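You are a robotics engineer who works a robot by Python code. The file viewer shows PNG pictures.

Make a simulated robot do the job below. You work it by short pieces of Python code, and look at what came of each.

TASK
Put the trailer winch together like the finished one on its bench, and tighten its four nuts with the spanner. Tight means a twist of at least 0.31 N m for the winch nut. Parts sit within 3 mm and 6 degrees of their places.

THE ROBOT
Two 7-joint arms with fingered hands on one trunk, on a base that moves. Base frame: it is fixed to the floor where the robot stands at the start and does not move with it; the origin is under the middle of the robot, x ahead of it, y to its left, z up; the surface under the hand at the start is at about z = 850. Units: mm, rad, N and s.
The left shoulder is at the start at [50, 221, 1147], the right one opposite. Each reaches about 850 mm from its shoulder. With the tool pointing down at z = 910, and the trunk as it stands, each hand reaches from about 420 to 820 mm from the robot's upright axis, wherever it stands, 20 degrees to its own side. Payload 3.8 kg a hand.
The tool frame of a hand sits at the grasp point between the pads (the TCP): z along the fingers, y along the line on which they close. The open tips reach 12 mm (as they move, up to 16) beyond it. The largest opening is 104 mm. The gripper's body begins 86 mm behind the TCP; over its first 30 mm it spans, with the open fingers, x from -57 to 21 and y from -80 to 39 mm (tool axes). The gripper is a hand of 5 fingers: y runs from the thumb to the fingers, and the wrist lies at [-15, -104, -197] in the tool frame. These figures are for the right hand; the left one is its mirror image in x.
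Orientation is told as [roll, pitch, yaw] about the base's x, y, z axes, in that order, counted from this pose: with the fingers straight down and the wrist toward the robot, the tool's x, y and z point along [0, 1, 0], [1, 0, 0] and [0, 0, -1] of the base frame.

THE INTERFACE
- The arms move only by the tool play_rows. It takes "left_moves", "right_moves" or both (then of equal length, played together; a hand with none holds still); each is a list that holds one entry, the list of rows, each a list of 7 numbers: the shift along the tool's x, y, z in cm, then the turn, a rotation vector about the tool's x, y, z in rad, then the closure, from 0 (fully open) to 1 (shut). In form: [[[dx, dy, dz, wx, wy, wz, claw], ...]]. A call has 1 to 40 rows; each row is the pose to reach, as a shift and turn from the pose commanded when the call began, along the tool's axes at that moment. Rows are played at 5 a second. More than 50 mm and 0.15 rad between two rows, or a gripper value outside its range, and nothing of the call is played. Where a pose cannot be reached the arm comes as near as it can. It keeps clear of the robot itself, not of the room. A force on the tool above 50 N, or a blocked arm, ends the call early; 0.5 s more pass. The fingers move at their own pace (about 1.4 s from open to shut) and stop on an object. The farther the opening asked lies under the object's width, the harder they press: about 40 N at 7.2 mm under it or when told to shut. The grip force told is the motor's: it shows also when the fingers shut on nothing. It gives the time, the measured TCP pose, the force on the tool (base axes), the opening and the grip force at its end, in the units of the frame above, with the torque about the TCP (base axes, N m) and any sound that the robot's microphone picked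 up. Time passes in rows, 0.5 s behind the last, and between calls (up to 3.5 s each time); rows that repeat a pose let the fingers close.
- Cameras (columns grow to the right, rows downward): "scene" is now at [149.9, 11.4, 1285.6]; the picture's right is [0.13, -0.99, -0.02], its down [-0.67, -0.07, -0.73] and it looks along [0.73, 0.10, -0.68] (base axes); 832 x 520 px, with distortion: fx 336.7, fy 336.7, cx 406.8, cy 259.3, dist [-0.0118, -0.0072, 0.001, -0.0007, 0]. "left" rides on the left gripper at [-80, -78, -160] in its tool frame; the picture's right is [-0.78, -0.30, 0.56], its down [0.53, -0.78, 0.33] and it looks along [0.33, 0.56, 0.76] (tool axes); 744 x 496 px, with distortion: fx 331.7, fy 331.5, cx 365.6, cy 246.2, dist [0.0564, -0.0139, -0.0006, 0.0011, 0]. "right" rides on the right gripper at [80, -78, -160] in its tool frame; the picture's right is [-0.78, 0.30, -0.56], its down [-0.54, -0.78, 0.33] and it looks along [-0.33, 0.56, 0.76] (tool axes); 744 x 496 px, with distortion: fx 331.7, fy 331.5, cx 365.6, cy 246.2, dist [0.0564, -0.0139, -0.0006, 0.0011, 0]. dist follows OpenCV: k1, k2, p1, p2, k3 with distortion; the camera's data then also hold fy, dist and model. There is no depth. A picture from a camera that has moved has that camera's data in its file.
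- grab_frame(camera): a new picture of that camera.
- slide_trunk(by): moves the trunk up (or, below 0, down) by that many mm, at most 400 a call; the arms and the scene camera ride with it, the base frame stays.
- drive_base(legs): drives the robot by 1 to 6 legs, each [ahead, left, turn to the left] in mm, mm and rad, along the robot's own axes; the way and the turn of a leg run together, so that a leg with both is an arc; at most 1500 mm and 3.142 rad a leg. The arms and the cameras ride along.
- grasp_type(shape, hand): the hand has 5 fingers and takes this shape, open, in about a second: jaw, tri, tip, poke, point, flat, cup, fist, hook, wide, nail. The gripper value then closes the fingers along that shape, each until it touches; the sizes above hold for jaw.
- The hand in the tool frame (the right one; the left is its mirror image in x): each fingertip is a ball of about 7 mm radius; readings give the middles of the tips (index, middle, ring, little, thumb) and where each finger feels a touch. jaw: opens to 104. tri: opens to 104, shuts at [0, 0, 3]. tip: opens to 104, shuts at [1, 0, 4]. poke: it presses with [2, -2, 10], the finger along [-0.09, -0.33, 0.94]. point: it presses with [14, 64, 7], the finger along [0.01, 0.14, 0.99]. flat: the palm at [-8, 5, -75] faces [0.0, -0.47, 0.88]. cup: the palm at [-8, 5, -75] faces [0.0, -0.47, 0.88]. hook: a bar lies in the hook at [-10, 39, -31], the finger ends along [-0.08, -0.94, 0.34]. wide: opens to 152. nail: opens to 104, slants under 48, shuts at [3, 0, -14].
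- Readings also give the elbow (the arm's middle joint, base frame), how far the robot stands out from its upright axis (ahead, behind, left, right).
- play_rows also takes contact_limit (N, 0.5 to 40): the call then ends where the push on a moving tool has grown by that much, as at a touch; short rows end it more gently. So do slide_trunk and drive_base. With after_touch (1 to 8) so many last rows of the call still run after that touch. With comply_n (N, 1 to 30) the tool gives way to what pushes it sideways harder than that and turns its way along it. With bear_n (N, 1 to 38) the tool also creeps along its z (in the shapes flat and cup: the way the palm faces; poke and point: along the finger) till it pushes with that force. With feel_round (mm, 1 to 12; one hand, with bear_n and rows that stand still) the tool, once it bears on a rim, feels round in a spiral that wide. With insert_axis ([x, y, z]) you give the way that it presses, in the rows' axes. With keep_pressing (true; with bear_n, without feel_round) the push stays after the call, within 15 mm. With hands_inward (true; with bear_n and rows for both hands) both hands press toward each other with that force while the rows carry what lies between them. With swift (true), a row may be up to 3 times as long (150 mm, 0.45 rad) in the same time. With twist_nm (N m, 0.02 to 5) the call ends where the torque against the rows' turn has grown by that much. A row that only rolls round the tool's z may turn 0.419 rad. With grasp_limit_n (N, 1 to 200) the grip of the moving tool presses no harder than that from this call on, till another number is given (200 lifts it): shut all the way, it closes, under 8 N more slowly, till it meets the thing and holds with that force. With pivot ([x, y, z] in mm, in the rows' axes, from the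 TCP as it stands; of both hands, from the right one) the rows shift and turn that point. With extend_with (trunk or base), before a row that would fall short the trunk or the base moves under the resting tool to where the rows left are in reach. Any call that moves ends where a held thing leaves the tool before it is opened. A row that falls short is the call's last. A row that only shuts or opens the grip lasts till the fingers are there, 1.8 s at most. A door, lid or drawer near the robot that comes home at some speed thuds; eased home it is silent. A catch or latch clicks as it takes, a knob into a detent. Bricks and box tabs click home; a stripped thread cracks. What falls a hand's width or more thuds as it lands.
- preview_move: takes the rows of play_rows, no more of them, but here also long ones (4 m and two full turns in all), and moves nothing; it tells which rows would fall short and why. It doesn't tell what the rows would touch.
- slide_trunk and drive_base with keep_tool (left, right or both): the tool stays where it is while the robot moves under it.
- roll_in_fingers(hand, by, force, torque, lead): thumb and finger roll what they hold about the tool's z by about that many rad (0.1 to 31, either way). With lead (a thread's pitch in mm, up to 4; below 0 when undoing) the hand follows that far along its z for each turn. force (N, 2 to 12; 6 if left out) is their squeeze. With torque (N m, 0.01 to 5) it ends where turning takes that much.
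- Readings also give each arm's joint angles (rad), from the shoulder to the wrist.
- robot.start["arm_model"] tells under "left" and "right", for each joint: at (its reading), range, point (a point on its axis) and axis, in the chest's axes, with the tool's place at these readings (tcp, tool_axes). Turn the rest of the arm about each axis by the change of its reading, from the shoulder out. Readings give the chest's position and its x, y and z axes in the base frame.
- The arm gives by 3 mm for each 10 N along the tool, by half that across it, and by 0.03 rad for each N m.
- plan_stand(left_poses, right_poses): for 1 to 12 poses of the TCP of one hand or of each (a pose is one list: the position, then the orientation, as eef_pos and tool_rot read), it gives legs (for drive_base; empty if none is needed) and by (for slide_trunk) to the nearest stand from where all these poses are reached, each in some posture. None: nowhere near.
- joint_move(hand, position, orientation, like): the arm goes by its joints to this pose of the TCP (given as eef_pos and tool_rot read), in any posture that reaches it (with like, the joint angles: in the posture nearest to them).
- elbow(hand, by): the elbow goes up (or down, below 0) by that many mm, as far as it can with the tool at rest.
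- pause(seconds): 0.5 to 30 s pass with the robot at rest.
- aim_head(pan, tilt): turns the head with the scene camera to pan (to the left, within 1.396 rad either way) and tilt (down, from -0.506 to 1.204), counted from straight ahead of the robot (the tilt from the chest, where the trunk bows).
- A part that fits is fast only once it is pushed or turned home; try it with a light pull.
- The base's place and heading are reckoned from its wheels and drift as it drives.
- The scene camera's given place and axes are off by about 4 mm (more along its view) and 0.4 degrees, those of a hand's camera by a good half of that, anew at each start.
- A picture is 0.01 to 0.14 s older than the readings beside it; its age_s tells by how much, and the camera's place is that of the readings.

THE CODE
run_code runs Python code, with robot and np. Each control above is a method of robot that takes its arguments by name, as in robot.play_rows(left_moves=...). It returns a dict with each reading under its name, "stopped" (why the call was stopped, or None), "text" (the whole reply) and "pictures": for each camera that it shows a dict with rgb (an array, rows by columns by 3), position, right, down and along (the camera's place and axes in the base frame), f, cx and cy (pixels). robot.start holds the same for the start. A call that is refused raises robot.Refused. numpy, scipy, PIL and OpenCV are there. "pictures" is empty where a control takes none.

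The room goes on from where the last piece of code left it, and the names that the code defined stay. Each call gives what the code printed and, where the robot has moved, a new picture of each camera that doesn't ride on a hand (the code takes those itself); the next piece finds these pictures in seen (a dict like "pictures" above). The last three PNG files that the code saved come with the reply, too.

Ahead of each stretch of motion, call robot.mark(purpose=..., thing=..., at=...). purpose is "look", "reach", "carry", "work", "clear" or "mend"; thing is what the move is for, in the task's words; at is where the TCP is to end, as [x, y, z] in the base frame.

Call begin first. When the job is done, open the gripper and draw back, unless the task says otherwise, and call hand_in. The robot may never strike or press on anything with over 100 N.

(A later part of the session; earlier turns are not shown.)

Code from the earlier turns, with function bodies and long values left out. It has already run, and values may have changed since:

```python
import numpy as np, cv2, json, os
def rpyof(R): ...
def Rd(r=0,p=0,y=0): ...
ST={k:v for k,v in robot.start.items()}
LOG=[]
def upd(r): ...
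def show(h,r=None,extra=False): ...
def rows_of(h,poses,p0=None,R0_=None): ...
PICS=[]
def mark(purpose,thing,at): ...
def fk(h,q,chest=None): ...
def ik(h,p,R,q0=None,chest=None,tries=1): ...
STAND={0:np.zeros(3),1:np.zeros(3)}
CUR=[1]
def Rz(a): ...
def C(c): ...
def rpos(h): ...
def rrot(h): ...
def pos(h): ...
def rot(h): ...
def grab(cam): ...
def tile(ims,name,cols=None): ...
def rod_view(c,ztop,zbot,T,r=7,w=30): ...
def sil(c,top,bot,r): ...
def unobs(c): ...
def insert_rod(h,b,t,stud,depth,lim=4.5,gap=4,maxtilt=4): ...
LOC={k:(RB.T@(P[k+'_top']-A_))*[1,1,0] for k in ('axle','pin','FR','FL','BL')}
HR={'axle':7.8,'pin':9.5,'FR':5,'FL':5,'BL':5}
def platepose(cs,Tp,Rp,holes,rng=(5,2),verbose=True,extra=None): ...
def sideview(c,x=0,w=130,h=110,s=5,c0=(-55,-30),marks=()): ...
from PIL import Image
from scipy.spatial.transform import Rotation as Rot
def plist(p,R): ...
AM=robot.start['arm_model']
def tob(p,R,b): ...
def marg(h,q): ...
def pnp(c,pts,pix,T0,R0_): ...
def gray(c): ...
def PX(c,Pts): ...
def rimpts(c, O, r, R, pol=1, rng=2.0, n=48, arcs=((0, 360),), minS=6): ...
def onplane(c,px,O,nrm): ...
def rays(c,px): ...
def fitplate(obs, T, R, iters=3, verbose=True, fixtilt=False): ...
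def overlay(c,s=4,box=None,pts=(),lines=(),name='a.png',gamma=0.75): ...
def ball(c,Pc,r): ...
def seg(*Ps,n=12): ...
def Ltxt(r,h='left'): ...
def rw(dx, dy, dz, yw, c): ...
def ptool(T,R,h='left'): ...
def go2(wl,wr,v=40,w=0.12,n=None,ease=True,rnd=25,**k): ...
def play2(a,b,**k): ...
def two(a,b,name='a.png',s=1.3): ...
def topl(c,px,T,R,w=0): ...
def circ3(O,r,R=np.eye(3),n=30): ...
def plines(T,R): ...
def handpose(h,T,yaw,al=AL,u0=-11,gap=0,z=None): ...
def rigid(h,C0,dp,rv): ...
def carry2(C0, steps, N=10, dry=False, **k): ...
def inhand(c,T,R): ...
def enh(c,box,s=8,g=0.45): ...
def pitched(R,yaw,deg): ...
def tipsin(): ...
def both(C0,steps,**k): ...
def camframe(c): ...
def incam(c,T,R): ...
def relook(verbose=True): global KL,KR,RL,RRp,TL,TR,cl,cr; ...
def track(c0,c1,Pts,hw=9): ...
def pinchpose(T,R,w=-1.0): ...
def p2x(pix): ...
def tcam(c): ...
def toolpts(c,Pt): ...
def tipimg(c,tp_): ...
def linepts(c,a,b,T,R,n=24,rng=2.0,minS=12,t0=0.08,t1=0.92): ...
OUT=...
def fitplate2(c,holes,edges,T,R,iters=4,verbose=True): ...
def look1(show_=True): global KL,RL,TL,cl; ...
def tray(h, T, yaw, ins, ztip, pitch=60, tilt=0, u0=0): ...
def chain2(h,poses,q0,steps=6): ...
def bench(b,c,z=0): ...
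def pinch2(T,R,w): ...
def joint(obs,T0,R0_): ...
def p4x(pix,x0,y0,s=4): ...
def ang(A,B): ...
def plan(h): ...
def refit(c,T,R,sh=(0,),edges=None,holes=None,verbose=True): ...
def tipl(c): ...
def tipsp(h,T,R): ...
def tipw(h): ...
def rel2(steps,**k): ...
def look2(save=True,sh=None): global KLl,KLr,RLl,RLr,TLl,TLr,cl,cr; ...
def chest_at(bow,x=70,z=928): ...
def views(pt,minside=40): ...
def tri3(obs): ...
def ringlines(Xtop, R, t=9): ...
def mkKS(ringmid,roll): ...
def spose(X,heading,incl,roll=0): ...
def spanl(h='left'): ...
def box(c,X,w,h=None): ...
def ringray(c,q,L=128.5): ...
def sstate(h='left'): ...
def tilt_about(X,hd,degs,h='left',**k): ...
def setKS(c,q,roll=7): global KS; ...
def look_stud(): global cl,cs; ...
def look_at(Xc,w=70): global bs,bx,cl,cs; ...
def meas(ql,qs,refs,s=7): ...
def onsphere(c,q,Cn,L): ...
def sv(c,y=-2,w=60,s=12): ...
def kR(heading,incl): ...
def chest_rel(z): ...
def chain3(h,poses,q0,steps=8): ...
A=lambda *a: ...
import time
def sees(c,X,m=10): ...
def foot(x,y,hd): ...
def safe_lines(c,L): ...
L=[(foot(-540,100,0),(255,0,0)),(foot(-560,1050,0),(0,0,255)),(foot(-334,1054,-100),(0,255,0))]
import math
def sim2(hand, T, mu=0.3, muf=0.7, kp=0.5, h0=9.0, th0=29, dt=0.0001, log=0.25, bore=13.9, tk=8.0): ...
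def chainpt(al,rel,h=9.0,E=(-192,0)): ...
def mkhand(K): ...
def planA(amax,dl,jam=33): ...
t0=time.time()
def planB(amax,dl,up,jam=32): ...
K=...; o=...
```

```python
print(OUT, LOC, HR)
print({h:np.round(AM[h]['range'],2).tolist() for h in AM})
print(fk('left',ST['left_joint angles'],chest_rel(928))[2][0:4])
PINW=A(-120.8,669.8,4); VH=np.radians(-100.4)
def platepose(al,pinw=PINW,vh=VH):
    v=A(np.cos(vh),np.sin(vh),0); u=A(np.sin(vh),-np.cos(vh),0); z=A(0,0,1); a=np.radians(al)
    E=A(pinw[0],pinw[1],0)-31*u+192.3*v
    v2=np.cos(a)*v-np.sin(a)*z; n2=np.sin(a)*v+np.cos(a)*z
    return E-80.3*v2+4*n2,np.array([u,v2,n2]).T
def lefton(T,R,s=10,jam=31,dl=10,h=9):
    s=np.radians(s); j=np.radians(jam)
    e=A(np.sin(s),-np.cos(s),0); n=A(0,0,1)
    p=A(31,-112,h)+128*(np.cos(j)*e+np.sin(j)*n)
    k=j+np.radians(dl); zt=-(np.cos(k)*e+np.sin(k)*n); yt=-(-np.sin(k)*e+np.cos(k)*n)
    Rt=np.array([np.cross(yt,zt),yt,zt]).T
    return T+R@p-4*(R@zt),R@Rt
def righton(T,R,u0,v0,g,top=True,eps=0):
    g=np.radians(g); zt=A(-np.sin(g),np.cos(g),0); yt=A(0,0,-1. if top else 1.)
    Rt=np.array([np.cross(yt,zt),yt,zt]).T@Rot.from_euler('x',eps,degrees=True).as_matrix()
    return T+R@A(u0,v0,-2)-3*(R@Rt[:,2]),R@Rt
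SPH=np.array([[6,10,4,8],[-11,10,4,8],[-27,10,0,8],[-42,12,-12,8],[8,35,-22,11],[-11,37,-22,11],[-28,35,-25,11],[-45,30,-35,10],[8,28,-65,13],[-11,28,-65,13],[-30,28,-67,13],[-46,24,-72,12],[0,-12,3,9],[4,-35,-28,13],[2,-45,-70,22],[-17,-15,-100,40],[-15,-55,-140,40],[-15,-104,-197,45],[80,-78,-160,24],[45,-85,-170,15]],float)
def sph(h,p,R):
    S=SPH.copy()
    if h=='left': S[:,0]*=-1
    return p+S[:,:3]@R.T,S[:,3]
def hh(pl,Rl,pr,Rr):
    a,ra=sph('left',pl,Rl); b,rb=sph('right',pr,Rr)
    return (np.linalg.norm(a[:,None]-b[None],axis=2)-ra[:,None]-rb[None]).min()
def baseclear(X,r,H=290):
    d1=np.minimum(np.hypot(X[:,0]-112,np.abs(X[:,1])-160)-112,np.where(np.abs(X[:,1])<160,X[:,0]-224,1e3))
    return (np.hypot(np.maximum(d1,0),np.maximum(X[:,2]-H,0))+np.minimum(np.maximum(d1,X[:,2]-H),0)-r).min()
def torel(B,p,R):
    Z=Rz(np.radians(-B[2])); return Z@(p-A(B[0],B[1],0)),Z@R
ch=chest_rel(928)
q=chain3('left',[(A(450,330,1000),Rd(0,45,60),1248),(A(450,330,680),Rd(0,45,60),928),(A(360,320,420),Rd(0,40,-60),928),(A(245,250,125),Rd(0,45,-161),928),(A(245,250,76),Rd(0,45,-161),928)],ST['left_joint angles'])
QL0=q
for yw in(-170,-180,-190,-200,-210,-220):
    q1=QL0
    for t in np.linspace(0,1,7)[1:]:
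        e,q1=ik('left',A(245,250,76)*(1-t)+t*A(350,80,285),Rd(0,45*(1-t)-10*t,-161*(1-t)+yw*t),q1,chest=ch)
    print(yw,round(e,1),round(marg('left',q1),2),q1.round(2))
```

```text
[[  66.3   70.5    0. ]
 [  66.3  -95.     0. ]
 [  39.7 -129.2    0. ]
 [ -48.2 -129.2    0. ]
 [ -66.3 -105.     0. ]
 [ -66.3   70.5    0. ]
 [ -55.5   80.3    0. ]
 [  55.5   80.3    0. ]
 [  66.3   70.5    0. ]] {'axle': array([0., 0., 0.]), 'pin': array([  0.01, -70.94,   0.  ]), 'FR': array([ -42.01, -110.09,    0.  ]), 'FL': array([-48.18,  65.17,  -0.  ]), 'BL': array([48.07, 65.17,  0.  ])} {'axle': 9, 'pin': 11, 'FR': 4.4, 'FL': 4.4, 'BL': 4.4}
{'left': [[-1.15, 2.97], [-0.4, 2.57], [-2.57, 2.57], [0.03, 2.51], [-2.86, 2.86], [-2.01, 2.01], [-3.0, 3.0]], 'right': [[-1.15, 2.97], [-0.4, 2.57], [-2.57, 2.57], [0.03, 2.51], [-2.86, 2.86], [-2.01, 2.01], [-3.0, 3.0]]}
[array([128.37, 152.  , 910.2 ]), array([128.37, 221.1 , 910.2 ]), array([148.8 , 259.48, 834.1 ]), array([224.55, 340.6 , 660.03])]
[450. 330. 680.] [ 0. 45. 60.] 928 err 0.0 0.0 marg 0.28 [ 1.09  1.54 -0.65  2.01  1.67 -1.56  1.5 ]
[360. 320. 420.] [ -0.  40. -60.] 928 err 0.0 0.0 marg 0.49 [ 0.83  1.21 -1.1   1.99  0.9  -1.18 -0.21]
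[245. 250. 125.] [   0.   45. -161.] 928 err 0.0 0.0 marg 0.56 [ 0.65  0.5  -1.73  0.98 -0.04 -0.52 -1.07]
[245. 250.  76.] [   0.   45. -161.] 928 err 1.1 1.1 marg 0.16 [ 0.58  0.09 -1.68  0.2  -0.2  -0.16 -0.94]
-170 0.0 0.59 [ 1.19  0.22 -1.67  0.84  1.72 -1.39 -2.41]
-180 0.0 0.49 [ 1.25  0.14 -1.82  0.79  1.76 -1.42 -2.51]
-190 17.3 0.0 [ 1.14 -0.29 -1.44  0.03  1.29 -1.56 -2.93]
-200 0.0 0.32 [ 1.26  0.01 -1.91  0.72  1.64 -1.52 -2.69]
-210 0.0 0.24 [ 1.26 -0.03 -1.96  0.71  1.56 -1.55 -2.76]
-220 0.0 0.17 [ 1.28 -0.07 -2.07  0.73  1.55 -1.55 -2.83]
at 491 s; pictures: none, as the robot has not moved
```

```python
SHR=A(128.4,-221.1,910.2); SHL=A(128.4,221.1,910.2)
WR=A(-15,-104,-197); WL=A(15,-104,-197)
J=fk('left',[0.5,0,0,0.03,0,0,0],ch)[2]; Lmax=np.linalg.norm(J[5]-J[1]); print('Lmax',Lmax)
def tableclear(B):
    S=A(B[0],B[1],0)+Rz(np.radians(B[2]))@A(128,221,0)
    return (172-(S[1]-835)*0.127)-S[0]-80
res=[]
for al in(45,55,65):
  T,R=platepose(al); pl,Rl=lefton(T,R,s=10,dl=5)
  for top in(True,False):
   for (u0,v0) in((40,-70),(40,-85),(30,-50)):
    for g in(45,60,75):
     for eps in(-15,0,15):
      pr,Rr=righton(T,R,u0,v0,g,top,eps); d=hh(pl,Rl,pr,Rr)
      if d<12: continue
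      best=None
      for hd in range(-120,-39,10):
       for px in range(280,460,20):
        for py in range(-60,200,30):
          B=(*(pr[:2]-(Rz(np.radians(hd))@A(px,py,0))[:2]),hd)
          tc=tableclear(B)
          if tc<30: continue
          a,Ra=torel(B,pr,Rr); b,Rb=torel(B,pl,Rl)
          m=min(Lmax-np.linalg.norm(a+Ra@WR-SHR),Lmax-np.linalg.norm(b+Rb@WL-SHL))
          if best is not None and m<=best[0]: continue
          X,r=sph('right',a,Ra); X2,r2=sph('left',b,Rb); Pl=(T+OUT@R.T-A(B[0],B[1],0))@Rz(np.radians(hd))
          bc=min(baseclear(X,r),baseclear(X2,r2),baseclear(Pl,0))
          if bc<20: continue
          best=(m,al,top,u0,v0,g,eps,round(d),hd,px,py,round(tc),round(bc))
      if best: res.append(best)
for al in(45,55,65):
  for top in (True,False):
    rr=sorted([r for r in res if r[1]==al and r[2]==top],reverse=True)[:6]
    for r in rr: print(round(r[0]),r[1:])
    print()
```

```text
Lmax 620.6801558407906
-10 (45, True, 40, -70, 45, -15, 21, -50, 360, -60, 159, 23)
-21 (45, True, 40, -85, 60, -15, 38, -60, 360, -60, 97, 34)
-27 (45, True, 30, -50, 45, -15, 36, -40, 380, -60, 230, 29)
-27 (45, True, 40, -70, 45, 0, 18, -60, 400, -60, 116, 23)
-31 (45, True, 40, -70, 60, -15, 51, -60, 360, -60, 101, 26)
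-39 (45, True, 40, -85, 60, 0, 43, -70, 380, -60, 48, 28)

-138 (45, False, 40, -85, 45, 15, 61, -100, 440, 90, 48, 34)
-148 (45, False, 40, -70, 45, 15, 67, -100, 440, 90, 52, 34)
-161 (45, False, 40, -85, 60, 15, 84, -90, 440, 30, 38, 35)
-162 (45, False, 30, -50, 45, 15, 68, -100, 440, 90, 46, 34)
-171 (45, False, 40, -70, 60, 15, 89, -90, 440, 30, 41, 35)
-185 (45, False, 30, -50, 60, 15, 90, -90, 440, 30, 35, 35)

2 (55, True, 40, -70, 45, -15, 21, -50, 340, -60, 155, 27)
-6 (55, True, 40, -70, 45, 0, 18, -70, 360, -60, 52, 28)
-11 (55, True, 40, -85, 60, -15, 38, -40, 380, -60, 240, 32)
-13 (55, True, 30, -50, 45, -15, 36, -50, 340, -60, 148, 24)
-17 (55, True, 40, -85, 45, 15, 31, -80, 400, -30, 35, 32)
-21 (55, True, 30, -50, 45, 0, 25, -70, 360, -60, 46, 26)

-90 (55, False, 40, -85, 45, 15, 61, -90, 440, 30, 44, 21)
-102 (55, False, 40, -70, 45, 15, 67, -90, 440, 30, 47, 21)
-117 (55, False, 30, -50, 45, 15, 68, -90, 440, 30, 40, 21)
-123 (55, False, 40, -85, 60, 15, 84, -90, 420, 30, 47, 22)
-135 (55, False, 40, -70, 60, 15, 89, -90, 420, 30, 50, 22)
-146 (55, False, 40, -85, 45, 0, 75, -110, 440, 120, 40, 39)

0 (65, True, 40, -85, 45, 15, 31, -90, 340, 30, 64, 21)
-6 (65, True, 40, -70, 45, -15, 21, -50, 340, 0, 213, 32)
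-8 (65, True, 40, -70, 45, 0, 18, -70, 340, 30, 144, 28)
-8 (65, True, 40, -70, 45, 15, 35, -90, 340, 0, 36, 21)
-13 (65, True, 40, -85, 60, -15, 38, -40, 360, 0, 278, 24)
-18 (65, True, 40, -85, 60, 0, 43, -70, 340, 0, 113, 25)

-59 (65, False, 40, -85, 45, 15, 61, -100, 400, 60, 46, 25)
-72 (65, False, 40, -70, 45, 15, 67, -100, 400, 60, 48, 25)
-89 (65, False, 30, -50, 45, 15, 68, -100, 400, 60, 41, 25)
-92 (65, False, 40, -85, 60, 15, 84, -80, 440, -30, 45, 24)
-95 (65, False, 40, -85, 45, 0, 75, -100, 440, 60, 34, 21)
-105 (65, False, 40, -70, 60, 15, 89, -80, 440, -30, 47, 24)
at 491 s; pictures: none, as the robot has not moved
```

```python
def pvrel(h,p,R):
    B=ST['robot x, y, heading']; Z=Rz(B[2]); pw=Z@A(*p)+A(B[0],B[1],0); Rw=Z@R
    rows=rows_of(h,[(pw,Rw,1)],rpos(h),rrot(h))
    r=robot.preview_move(**{h+'_moves':[rows]}); return r['text']
for p,R in [((194,365,76),Rd(0,45,180)),((194,345,76),Rd(0,45,180)),((245,250,76),Rd(0,45,-161)),((194,365,80),Rd(0,40,180)),((215,330,76),Rd(0,45,180))]:
    print(p,pvrel('left',p,R)[-420:],'\n')
```

```text
(194, 365, 76) left hand would fall short: row 1 (row 1: the arm is stretched; short by 516.0 mm and 0.89 rad; the last pose is in reach with the trunk moved by -300.0 mm; with extend_with the robot looks for a place from which the rows are in reach)
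left fingertips at the last pose, as now bent (base frame): [[189.0, 475.0, 68.0], [190.0, 458.0, 70.0], [149.0, 441.0, 126.0], [147.0, 429.0, 131.0], [199.0, 467.0, 80.0]] 

(194, 345, 76) left hand would fall short: row 1 (row 1: the arm is stretched; short by 508.0 mm and 0.873 rad; the last pose is in reach with the trunk moved by -300.0 mm; with extend_with the robot looks for a place from which the rows are in reach)
left fingertips at the last pose, as now bent (base frame): [[189.0, 455.0, 68.0], [190.0, 438.0, 70.0], [149.0, 421.0, 126.0], [147.0, 409.0, 131.0], [200.0, 447.0, 80.0]] 

(245, 250, 76) left hand would fall short: row 1 (row 1: the arm is stretched; short by 483.0 mm and 0.995 rad; no clear posture reaches the last pose from here; with extend_with the robot looks for a place from which the rows are in reach)
left fingertips at the last pose, as now bent (base frame): [[238.0, 359.0, 68.0], [245.0, 344.0, 70.0], [211.0, 314.0, 126.0], [213.0, 302.0, 131.0], [250.0, 355.0, 80.0]] 

(194, 365, 80) left hand would fall short: row 1 (row 1: the arm is stretched; short by 505.0 mm and 0.89 rad; the last pose is in reach with the trunk moved by -300.0 mm; with extend_with the robot looks for a place from which the rows are in reach)
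left fingertips at the last pose, as now bent (base frame): [[188.0, 475.0, 73.0], [190.0, 458.0, 74.0], [153.0, 441.0, 133.0], [151.0, 429.0, 138.0], [200.0, 467.0, 84.0]] 

(215, 330, 76) left hand would fall short: row 1 (row 1: the arm is stretched; short by 510.0 mm and 0.89 rad; the last pose is in reach with the trunk moved by -300.0 mm; with extend_with the robot looks for a place from which the rows are in reach)
left fingertips at the last pose, as now bent (base frame): [[210.0, 440.0, 68.0], [211.0, 423.0, 70.0], [170.0, 406.0, 126.0], [168.0, 394.0, 131.0], [221.0, 432.0, 80.0]]
at 491 s; pictures: scene
```

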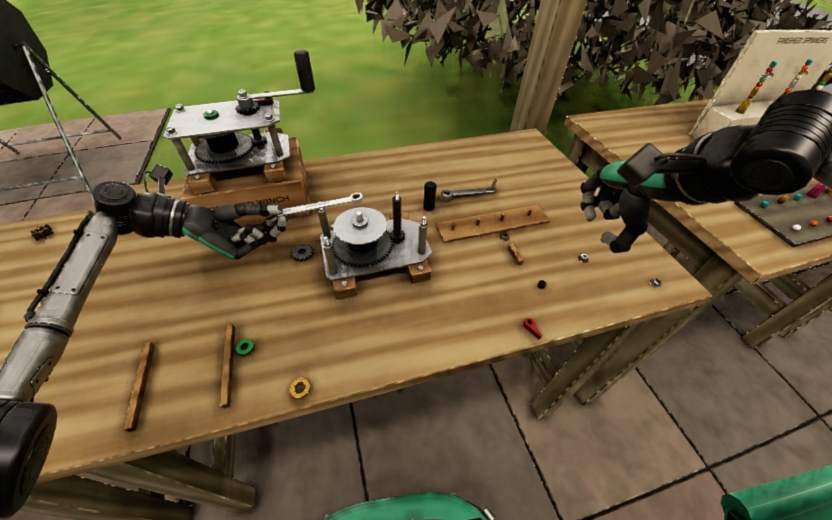

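```python
def pvs(h,p,R):
    t=pvrel(h,p,R).split('\n')[0]
    return t.split('rad;')[-1].split('; with extend')[0] if 'rad;' in t else t
for p,R in [((194,345,70),Rd(0,45,180)),((194,345,62),Rd(0,45,180)),((194,330,76),Rd(0,45,180)),((194,315,76),Rd(0,45,180)),((140,345,74),Rd(0,45,180)),((100,345,74),Rd(0,45,180)),((60,335,76),Rd(0,45,180)),((20,335,78),Rd(0,45,180)),
            ((140,335,60),Rd(0,28,180)),((140,335,50),Rd(0,28,180)),((140,335,40),Rd(0,28,180)),((140,335,30),Rd(0,28,180)),((128,320,50),Rd(0,28,-90)),((128,320,40),Rd(0,28,-90)),((128,320,40),Rd(0,28,90))]:
    print(p,np.degrees(rpyof(R)).round(),pvs('left',p,R))
```

```text
(194, 345, 70) [  0.  45. 180.]  the last pose is in reach with the trunk moved by -300.0 mm
(194, 345, 62) [  0.  45. 180.]  no clear posture reaches the last pose from here
(194, 330, 76) [  0.  45. 180.]  the last pose is in reach with the trunk moved by -300.0 mm
(194, 315, 76) [  0.  45. 180.]  no clear posture reaches the last pose from here
(140, 345, 74) [  0.  45. 180.]  the last pose is in reach with the trunk moved by -300.0 mm
(100, 345, 74) [  0.  45. 180.]  no clear posture reaches the last pose from here
(60, 335, 76) [  0.  45. 180.]  no clear posture reaches the last pose from here
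(20, 335, 78) [  0.  45. 180.]  no clear posture reaches the last pose from here
(140, 335, 60) [  0.  28. 180.]  no clear posture reaches the last pose from here
(140, 335, 50) [  0.  28. 180.]  no clear posture reaches the last pose from here
(140, 335, 40) [  0.  28. 180.]  no clear posture reaches the last pose from here
(140, 335, 30) [  0.  28. 180.]  no clear posture reaches the last pose from here
(128, 320, 50) [  0.  28. -90.]  no clear posture reaches the last pose from here
(128, 320, 40) [  0.  28. -90.]  no clear posture reaches the last pose from here
(128, 320, 40) [-0. 28. 90.]  no clear posture reaches the last pose from here
at 491 s; pictures: scene
```

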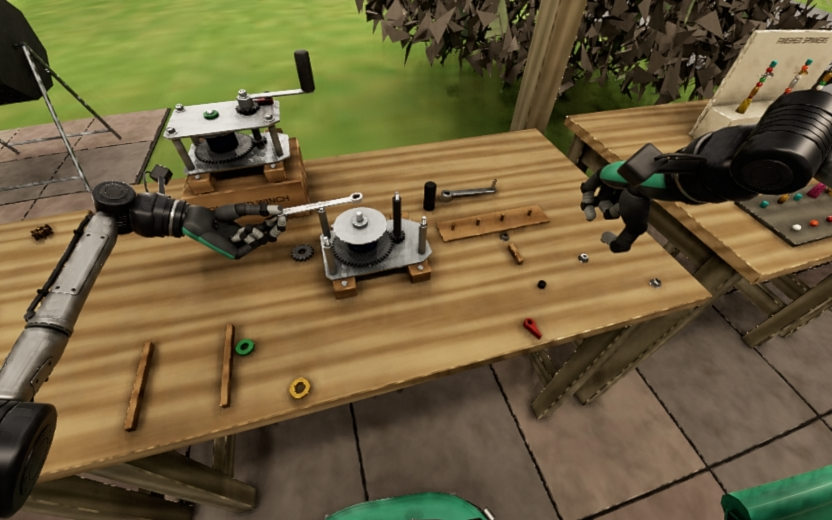

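```python
def planC(amax,dl,P2,jam=32,ex=0,ez=0):
    K=[(0,*chainpt(0,29),29),(0.15,*chainpt(0,29),29+dl),(0.3,*chainpt(0,jam),jam+dl)]
    for al in np.linspace(0,amax,13)[1:]: K.append((0.3+1.5*al/amax,*chainpt(al,jam),al+jam+dl))
    t,x,z,an=K[-1]; K.append((t+.2,x,z,an))
    for dt_,dx,dz,a in P2: K.append((t+.2+dt_,x+dx+ex,z+dz+ez,a))
    return K
opts={'up then back':[(0.7,0,16,126),(1.4,0,30,112),(2.0,0,40,100),(2.6,0,40,100)],
      'diag':[(0.7,15,16,124),(1.4,30,30,110),(2.0,35,40,100),(2.6,35,40,100)],
      'fwd':[(0.7,-8,12,128),(1.4,-8,28,114),(2.0,0,40,100),(2.6,0,40,100)]}
t0=time.time()
for nm,P2 in opts.items():
  for amax in(85,89):
    s=''
    for mu,kp in((0.12,0.5),(0.2,0.3),(0.2,1.0)):
        K=planC(amax,14,P2); o=sim2(mkhand(K),K[-1][0],mu=mu,kp=kp,log=0.05,dt=1.2e-4); m=o[:,0]>2
        s+=' | mu %.2f k %.1f hmax %.0f a %.0f..%.0f dmax %.0f'%(mu,kp,o[:,3].max(),o[m,1].min() if m.any() else -1,o[:,1].max(),np.degrees(o[:,6].max()/kp))
    print(nm,amax,s)
print(time.time()-t0)
```

```text
up then back 85  | mu 0.12 k 0.5 hmax 24 a 83..86 dmax 17 | mu 0.20 k 0.3 hmax 15 a 74..94 dmax 32 | mu 0.20 k 1.0 hmax 9 a 85..91 dmax 20
up then back 89  | mu 0.12 k 0.5 hmax 9 a 82..100 dmax 23 | mu 0.20 k 0.3 hmax 9 a 81..102 dmax 27 | mu 0.20 k 1.0 hmax 9 a 83..97 dmax 20
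diag 85  | mu 0.12 k 0.5 hmax 24 a 81..86 dmax 16 | mu 0.20 k 0.3 hmax 24 a 82..86 dmax 17 | mu 0.20 k 1.0 hmax 9 a 85..89 dmax 20
diag 89  | mu 0.12 k 0.5 hmax 9 a 80..96 dmax 22 | mu 0.20 k 0.3 hmax 9 a 79..98 dmax 25 | mu 0.20 k 1.0 hmax 9 a 82..94 dmax 17
fwd 85  | mu 0.12 k 0.5 hmax 24 a 84..86 dmax 16 | mu 0.20 k 0.3 hmax 12 a 76..98 dmax 32 | mu 0.20 k 1.0 hmax 9 a 83..93 dmax 20
fwd 89  | mu 0.12 k 0.5 hmax 9 a 82..103 dmax 23 | mu 0.20 k 0.3 hmax 9 a 81..104 dmax 27 | mu 0.20 k 1.0 hmax 9 a 84..99 dmax 18
26.195557117462158
at 491 s; pictures: none, as the robot has not moved
```

```python
def leg_to(a,b):
    th=np.radians(b[2]-a[2]); d=(Rz(-np.radians(a[2]))@A(b[0]-a[0],b[1]-a[1],0))[:2]
    if abs(th)<1e-4: return [float(d[0]),float(d[1]),0.]
    V=np.array([[np.sin(th),-(1-np.cos(th))],[1-np.cos(th),np.sin(th)]])/th
    w=np.linalg.solve(V,d); return [float(w[0]),float(w[1]),float(th)]
def base(): b=ST['robot x, y, heading']; return A(b[0],b[1],np.degrees(b[2]))
B1=A(-520,150,0); B2=A(-421.5,1031,-100.4)
legs=[leg_to(base(),B1),leg_to(B1,B2)]; print(legs)
mark('mend','top plate',A(*B2[:2],0)+Rz(np.radians(B2[2]))@A(572,130,991))
r=upd(robot.drive_base(legs=legs)); STAND[6]=A(0,0,0); CUR[0]=6
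show('left',r,True); print(base(),ST['stands out'])
r=upd(robot.aim_head(pan=0.75,tilt=1.0))
c=grab('scene'); cl=grab('left')
T,R=platepose(0)
overlay(c,2,lines=plines(T,R),name='a.png'); overlay(cl,2,lines=spanl(),name='b.png')
```

```text
[[-519.4526268333228, 47.719484266656494, -0.002], [-699.9892770051575, 729.4181354437293, -1.7523105690023069]]
left t 500.0 pos [-378.6, 446.9, 991.4] rot [179.8  78.4 174.9] F [-0.1, 0.4, -1.1] T [-0.01, -0.03, 0.0] w 0.4 g 11.2 stopped None
   | left_touch: [[-5.6, 6.1, 2.5], -, -, -, -]
   | cut short: leg 2
   tips [[-9.3, 8.3, 4.0], [8.8, 4.9, 2.9], [24.6, -3.7, -64.7], [36.8, -6.7, -69.1], [1.3, -3.6, 1.2]] q [0.731, 0.454, -0.326, 1.052, 1.672, -1.511, 1.684]
[-421.4  1033.5   -98.95] [596.0, 382.0, 404.0, 581.0]
at 502 s; pictures: scene, a.png, b.png
```

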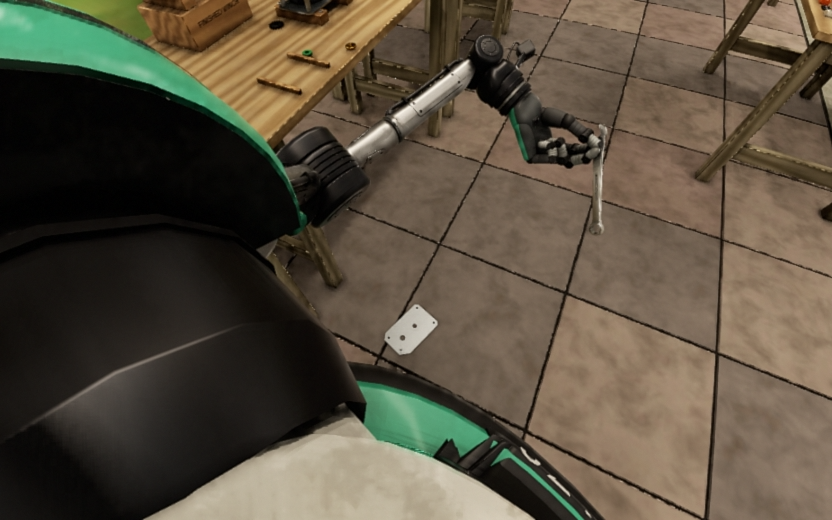

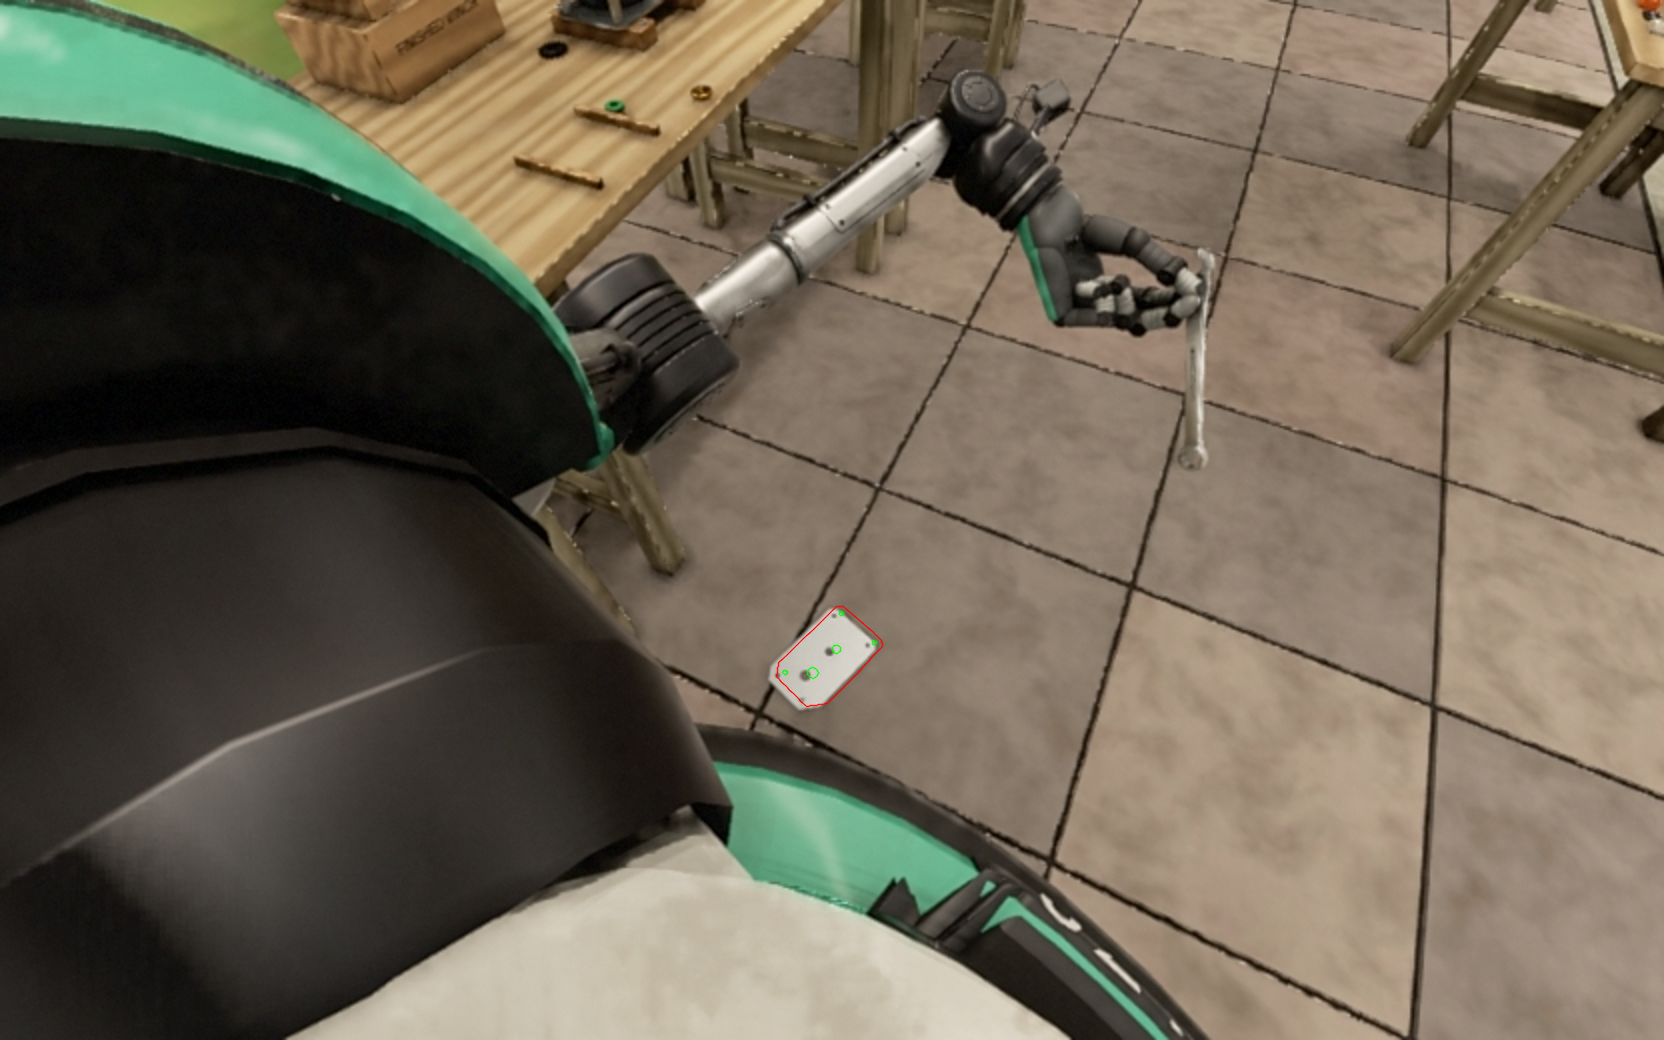

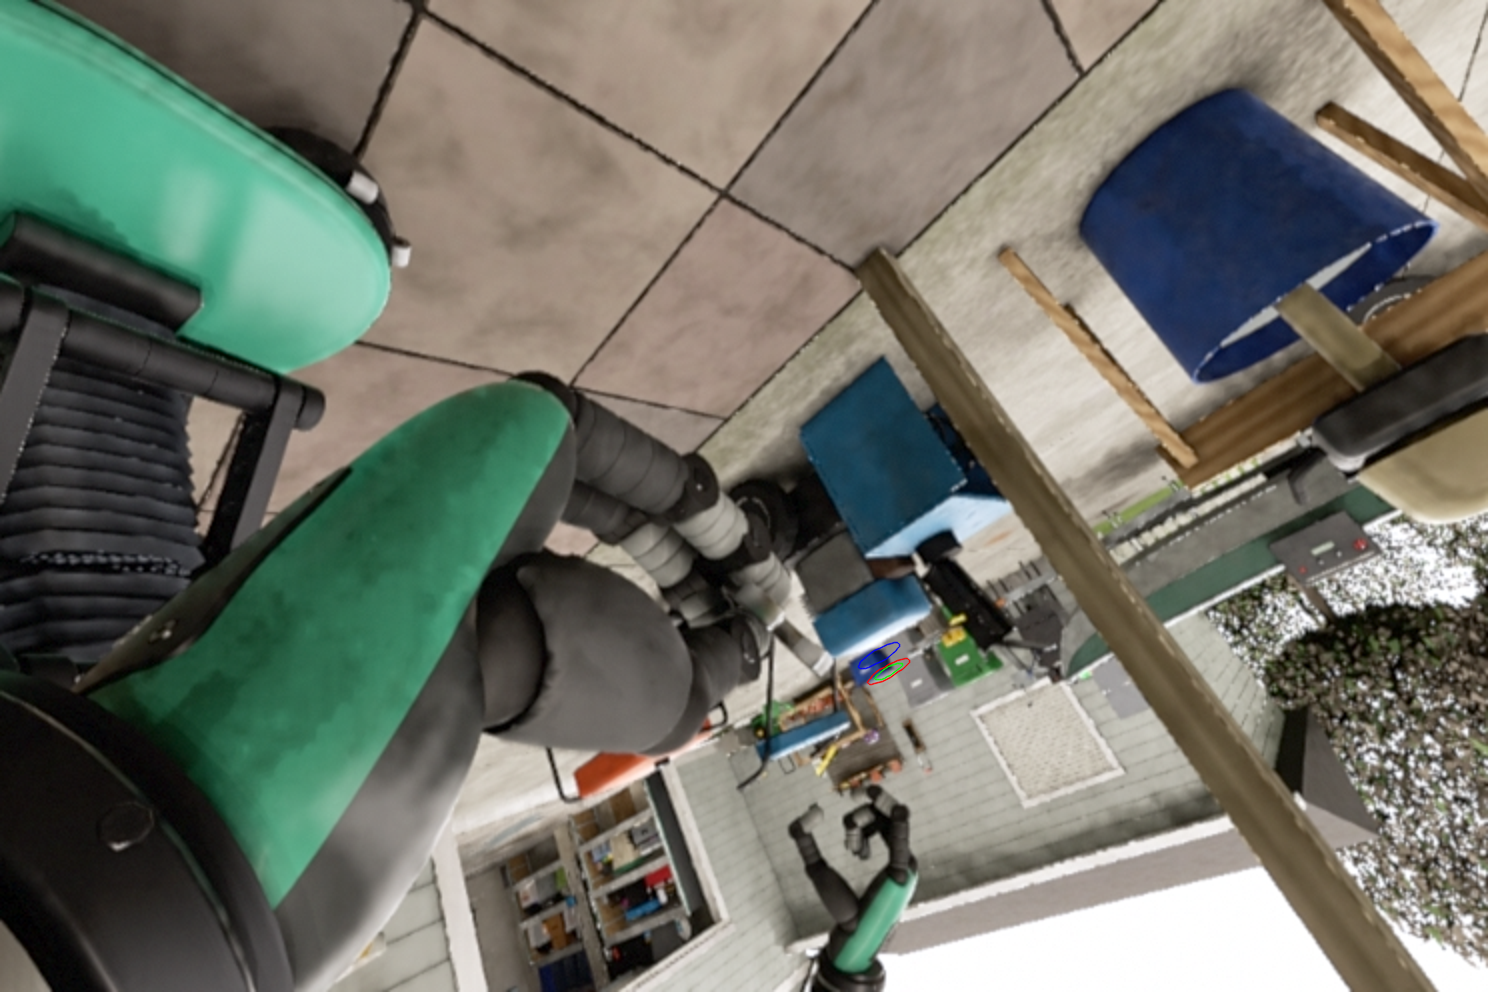

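```python
print(LOG[-2]['text']); print('----'); print(LOG[-1]['text'])
c=grab('scene'); cl=grab('left'); cr=grab('right')
overlay(c,2,name='a.png'); overlay(cl,2,name='b.png'); overlay(cr,2,name='c.png')
```

```text
time: 500.0
left_eef_pos: [-378.6, 446.9, 991.4]
left_tool_rot: [3.138, 1.369, 3.053]
left_wrist_force: [-0.1, 0.4, -1.1]
left_wrist_torque: [-0.01, -0.03, 0.0]
left_gripper_width: 0.4
left_gripper_force: 11.2
left_shape: tri
left_fingertips: [[-9.3, 8.3, 4.0], [8.8, 4.9, 2.9], [24.6, -3.7, -64.7], [36.8, -6.7, -69.1], [1.3, -3.6, 1.2]]
left_touch: [[-5.6, 6.1, 2.5], -, -, -, -]
left_joint angles: [0.731, 0.454, -0.326, 1.052, 1.672, -1.511, 1.684]
left_elbow: [-120.3, 769.3, 1056.0]
right_eef_pos: [-809.7, 686.4, 1050.9]
right_tool_rot: [0.002, -0.002, -1.73]
right_wrist_force: [0.8, 0.0, 0.2]
right_wrist_torque: [0.01, 0.01, 0.0]
right_gripper_width: 29.1
right_gripper_force: 0.0
right_shape: nail
right_fingertips: [[2.6, 21.9, -14.3], [-9.0, -4.2, -47.9], [-25.7, -7.7, -56.4], [-36.8, -8.1, -61.4], [1.7, -21.8, -15.1]]
right_joint angles: [1.635, 1.705, -1.571, 2.337, 1.155, -1.072, 0.745]
right_elbow: [-933.2, 1095.5, 1244.0]
trunk travel left (down, up): [-318.0, 138.0]
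robot x, y, heading: [-421.4, 1033.5, -1.727]
stands out: [596.0, 382.0, 404.0, 581.0]
chest position: [-419.3, 1047.3, 1246.6]
chest axes: [[-0.1541, -0.9867, -0.0525], [0.988, -0.1543, 0.0005], [-0.0086, -0.0518, 0.9986]]
head pan, tilt: [-0.152, 0.798]
cut short: leg 2
----
time: 501.6
left_eef_pos: [-378.1, 447.0, 991.5]
left_tool_rot: [3.14, 1.369, 3.054]
left_wrist_force: [-0.1, -0.5, -0.8]
left_wrist_torque: [-0.04, -0.05, 0.02]
left_gripper_width: 0.4
left_gripper_force: 11.3
left_shape: tri
left_fingertips: [[-9.3, 8.3, 4.0], [8.8, 4.9, 2.9], [24.6, -3.7, -64.7], [36.8, -6.7, -69.1], [1.3, -3.6, 1.2]]
left_touch: [[-5.6, 5.8, 2.9], -, -, -, -]
left_joint angles: [0.731, 0.454, -0.326, 1.052, 1.672, -1.511, 1.684]
left_elbow: [-120.3, 769.3, 1056.0]
right_eef_pos: [-809.2, 686.4, 1051.2]
right_tool_rot: [0.002, -0.002, -1.73]
right_wrist_force: [-0.3, -0.3, 0.1]
right_wrist_torque: [-0.01, -0.03, 0.01]
right_gripper_width: 29.1
right_gripper_force: 0.0
right_shape: nail
right_fingertips: [[2.6, 21.9, -14.3], [-9.0, -4.2, -47.9], [-25.7, -7.7, -56.4], [-36.8, -8.1, -61.4], [1.7, -21.8, -15.1]]
right_joint angles: [1.635, 1.705, -1.571, 2.337, 1.155, -1.072, 0.745]
right_elbow: [-933.2, 1095.5, 1244.0]
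trunk travel left (down, up): [-318.0, 138.0]
robot x, y, heading: [-421.5, 1033.4, -1.727]
stands out: [596.0, 382.0, 405.0, 581.0]
chest position: [-418.8, 1047.5, 1246.6]
chest axes: [[-0.1538, -0.9867, -0.0522], [0.9881, -0.154, 0.0], [-0.0081, -0.0515, 0.9986]]
head pan, tilt: [0.752, 1.0]
at 502 s; pictures: a.png, b.png, c.png
```

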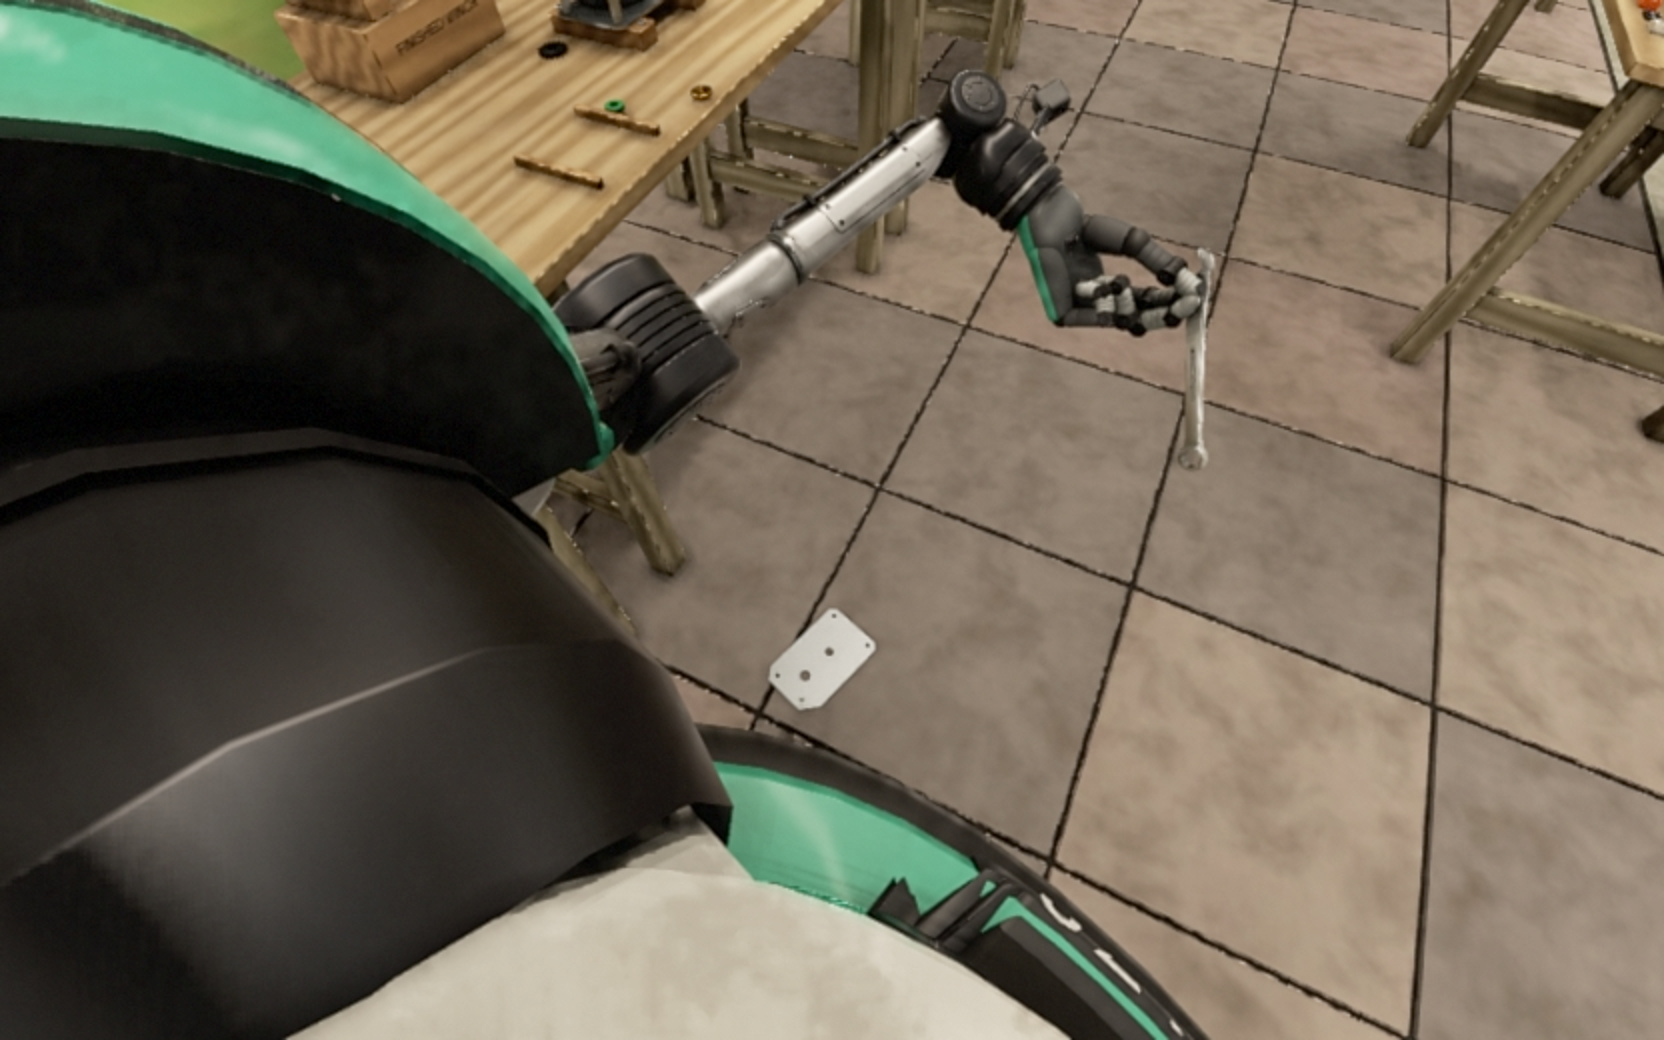

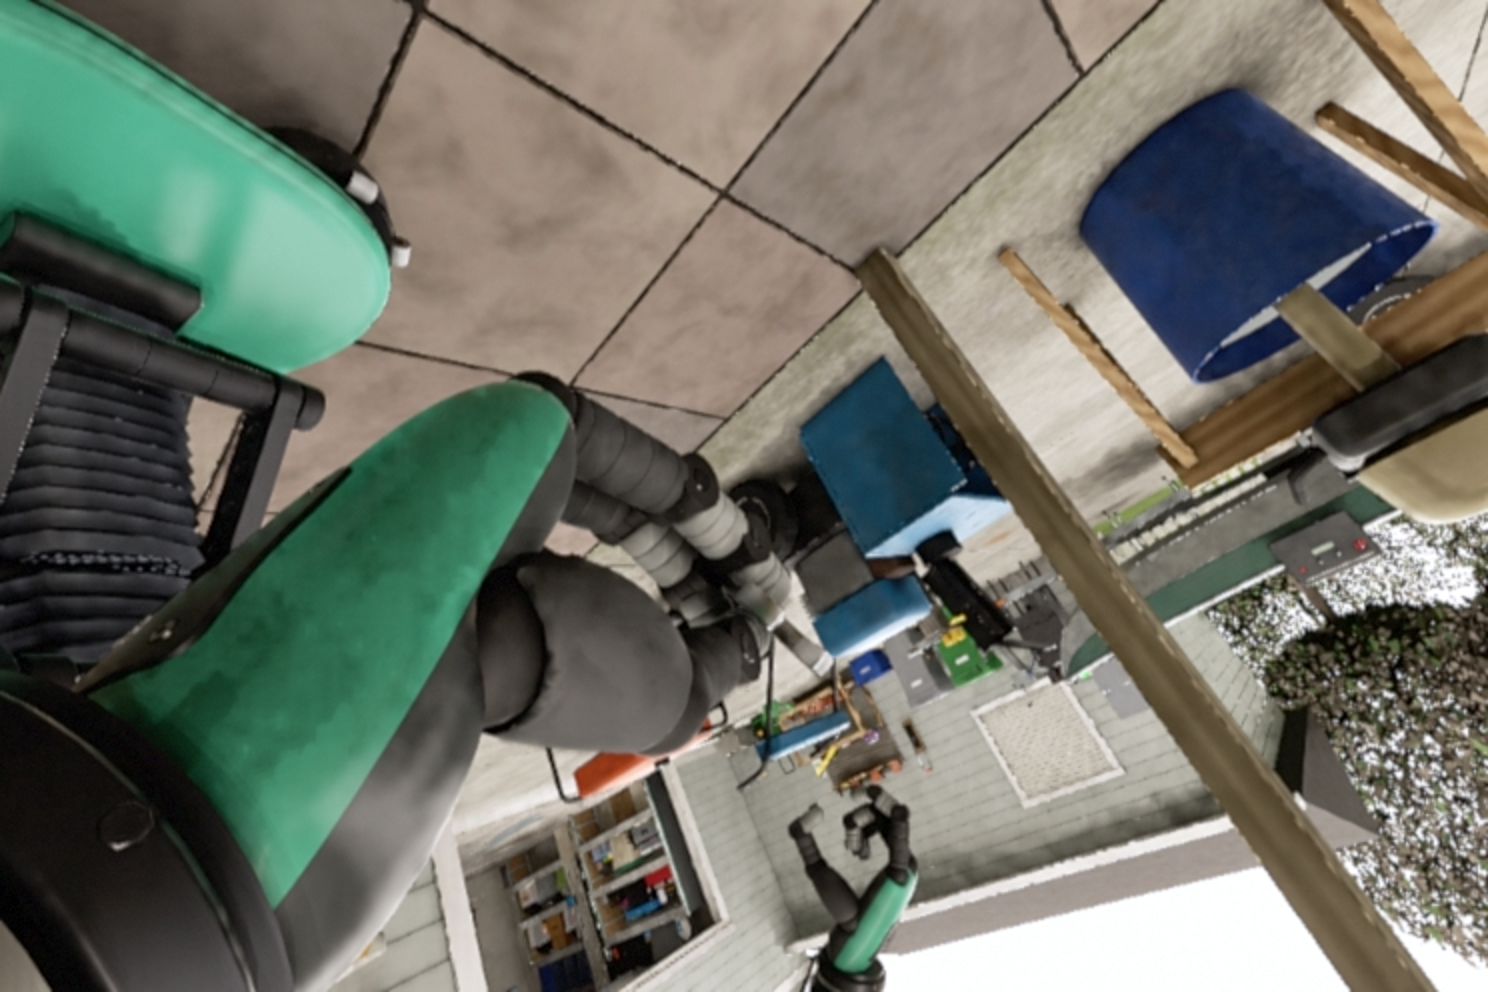

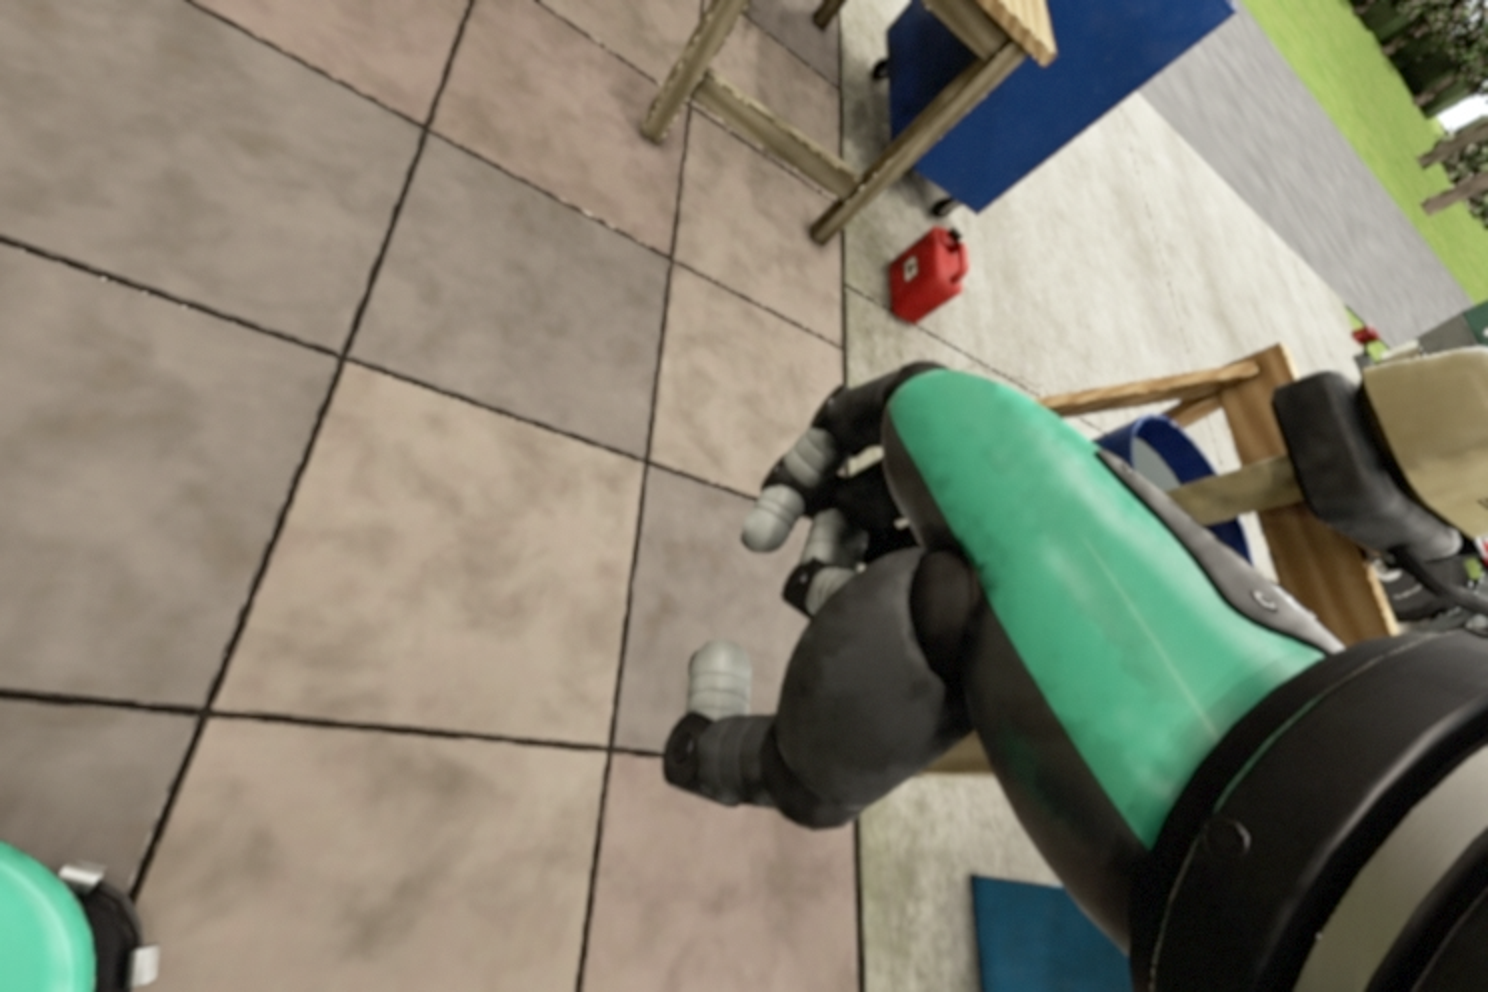

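```python
p,Rl=pos('left'),rot('left')
tips=np.array(ST['left_fingertips']); TW=p+tips@Rl.T
ims=[]
for cc,bx,s in((c,(550,105,630,245),7),(cl,(330,260,440,360),9)):
    ims.append(Image.fromarray(overlay(cc,s,bx,name=None,gamma=0.7)))
tile(ims,'a.png')
ims=[]
for cc,bx,s in((c,(560,110,630,180),12),(cl,(330,260,440,360),9)):
    ims.append(Image.fromarray(overlay(cc,s,bx,pts=[(TW[[0]],(255,0,0)),(TW[[1]],(0,255,0)),(TW[[4]],(0,0,255))],name=None,gamma=0.7)))
tile(ims,'b.png')
```

```text
at 502 s; pictures: a.png, b.png
```

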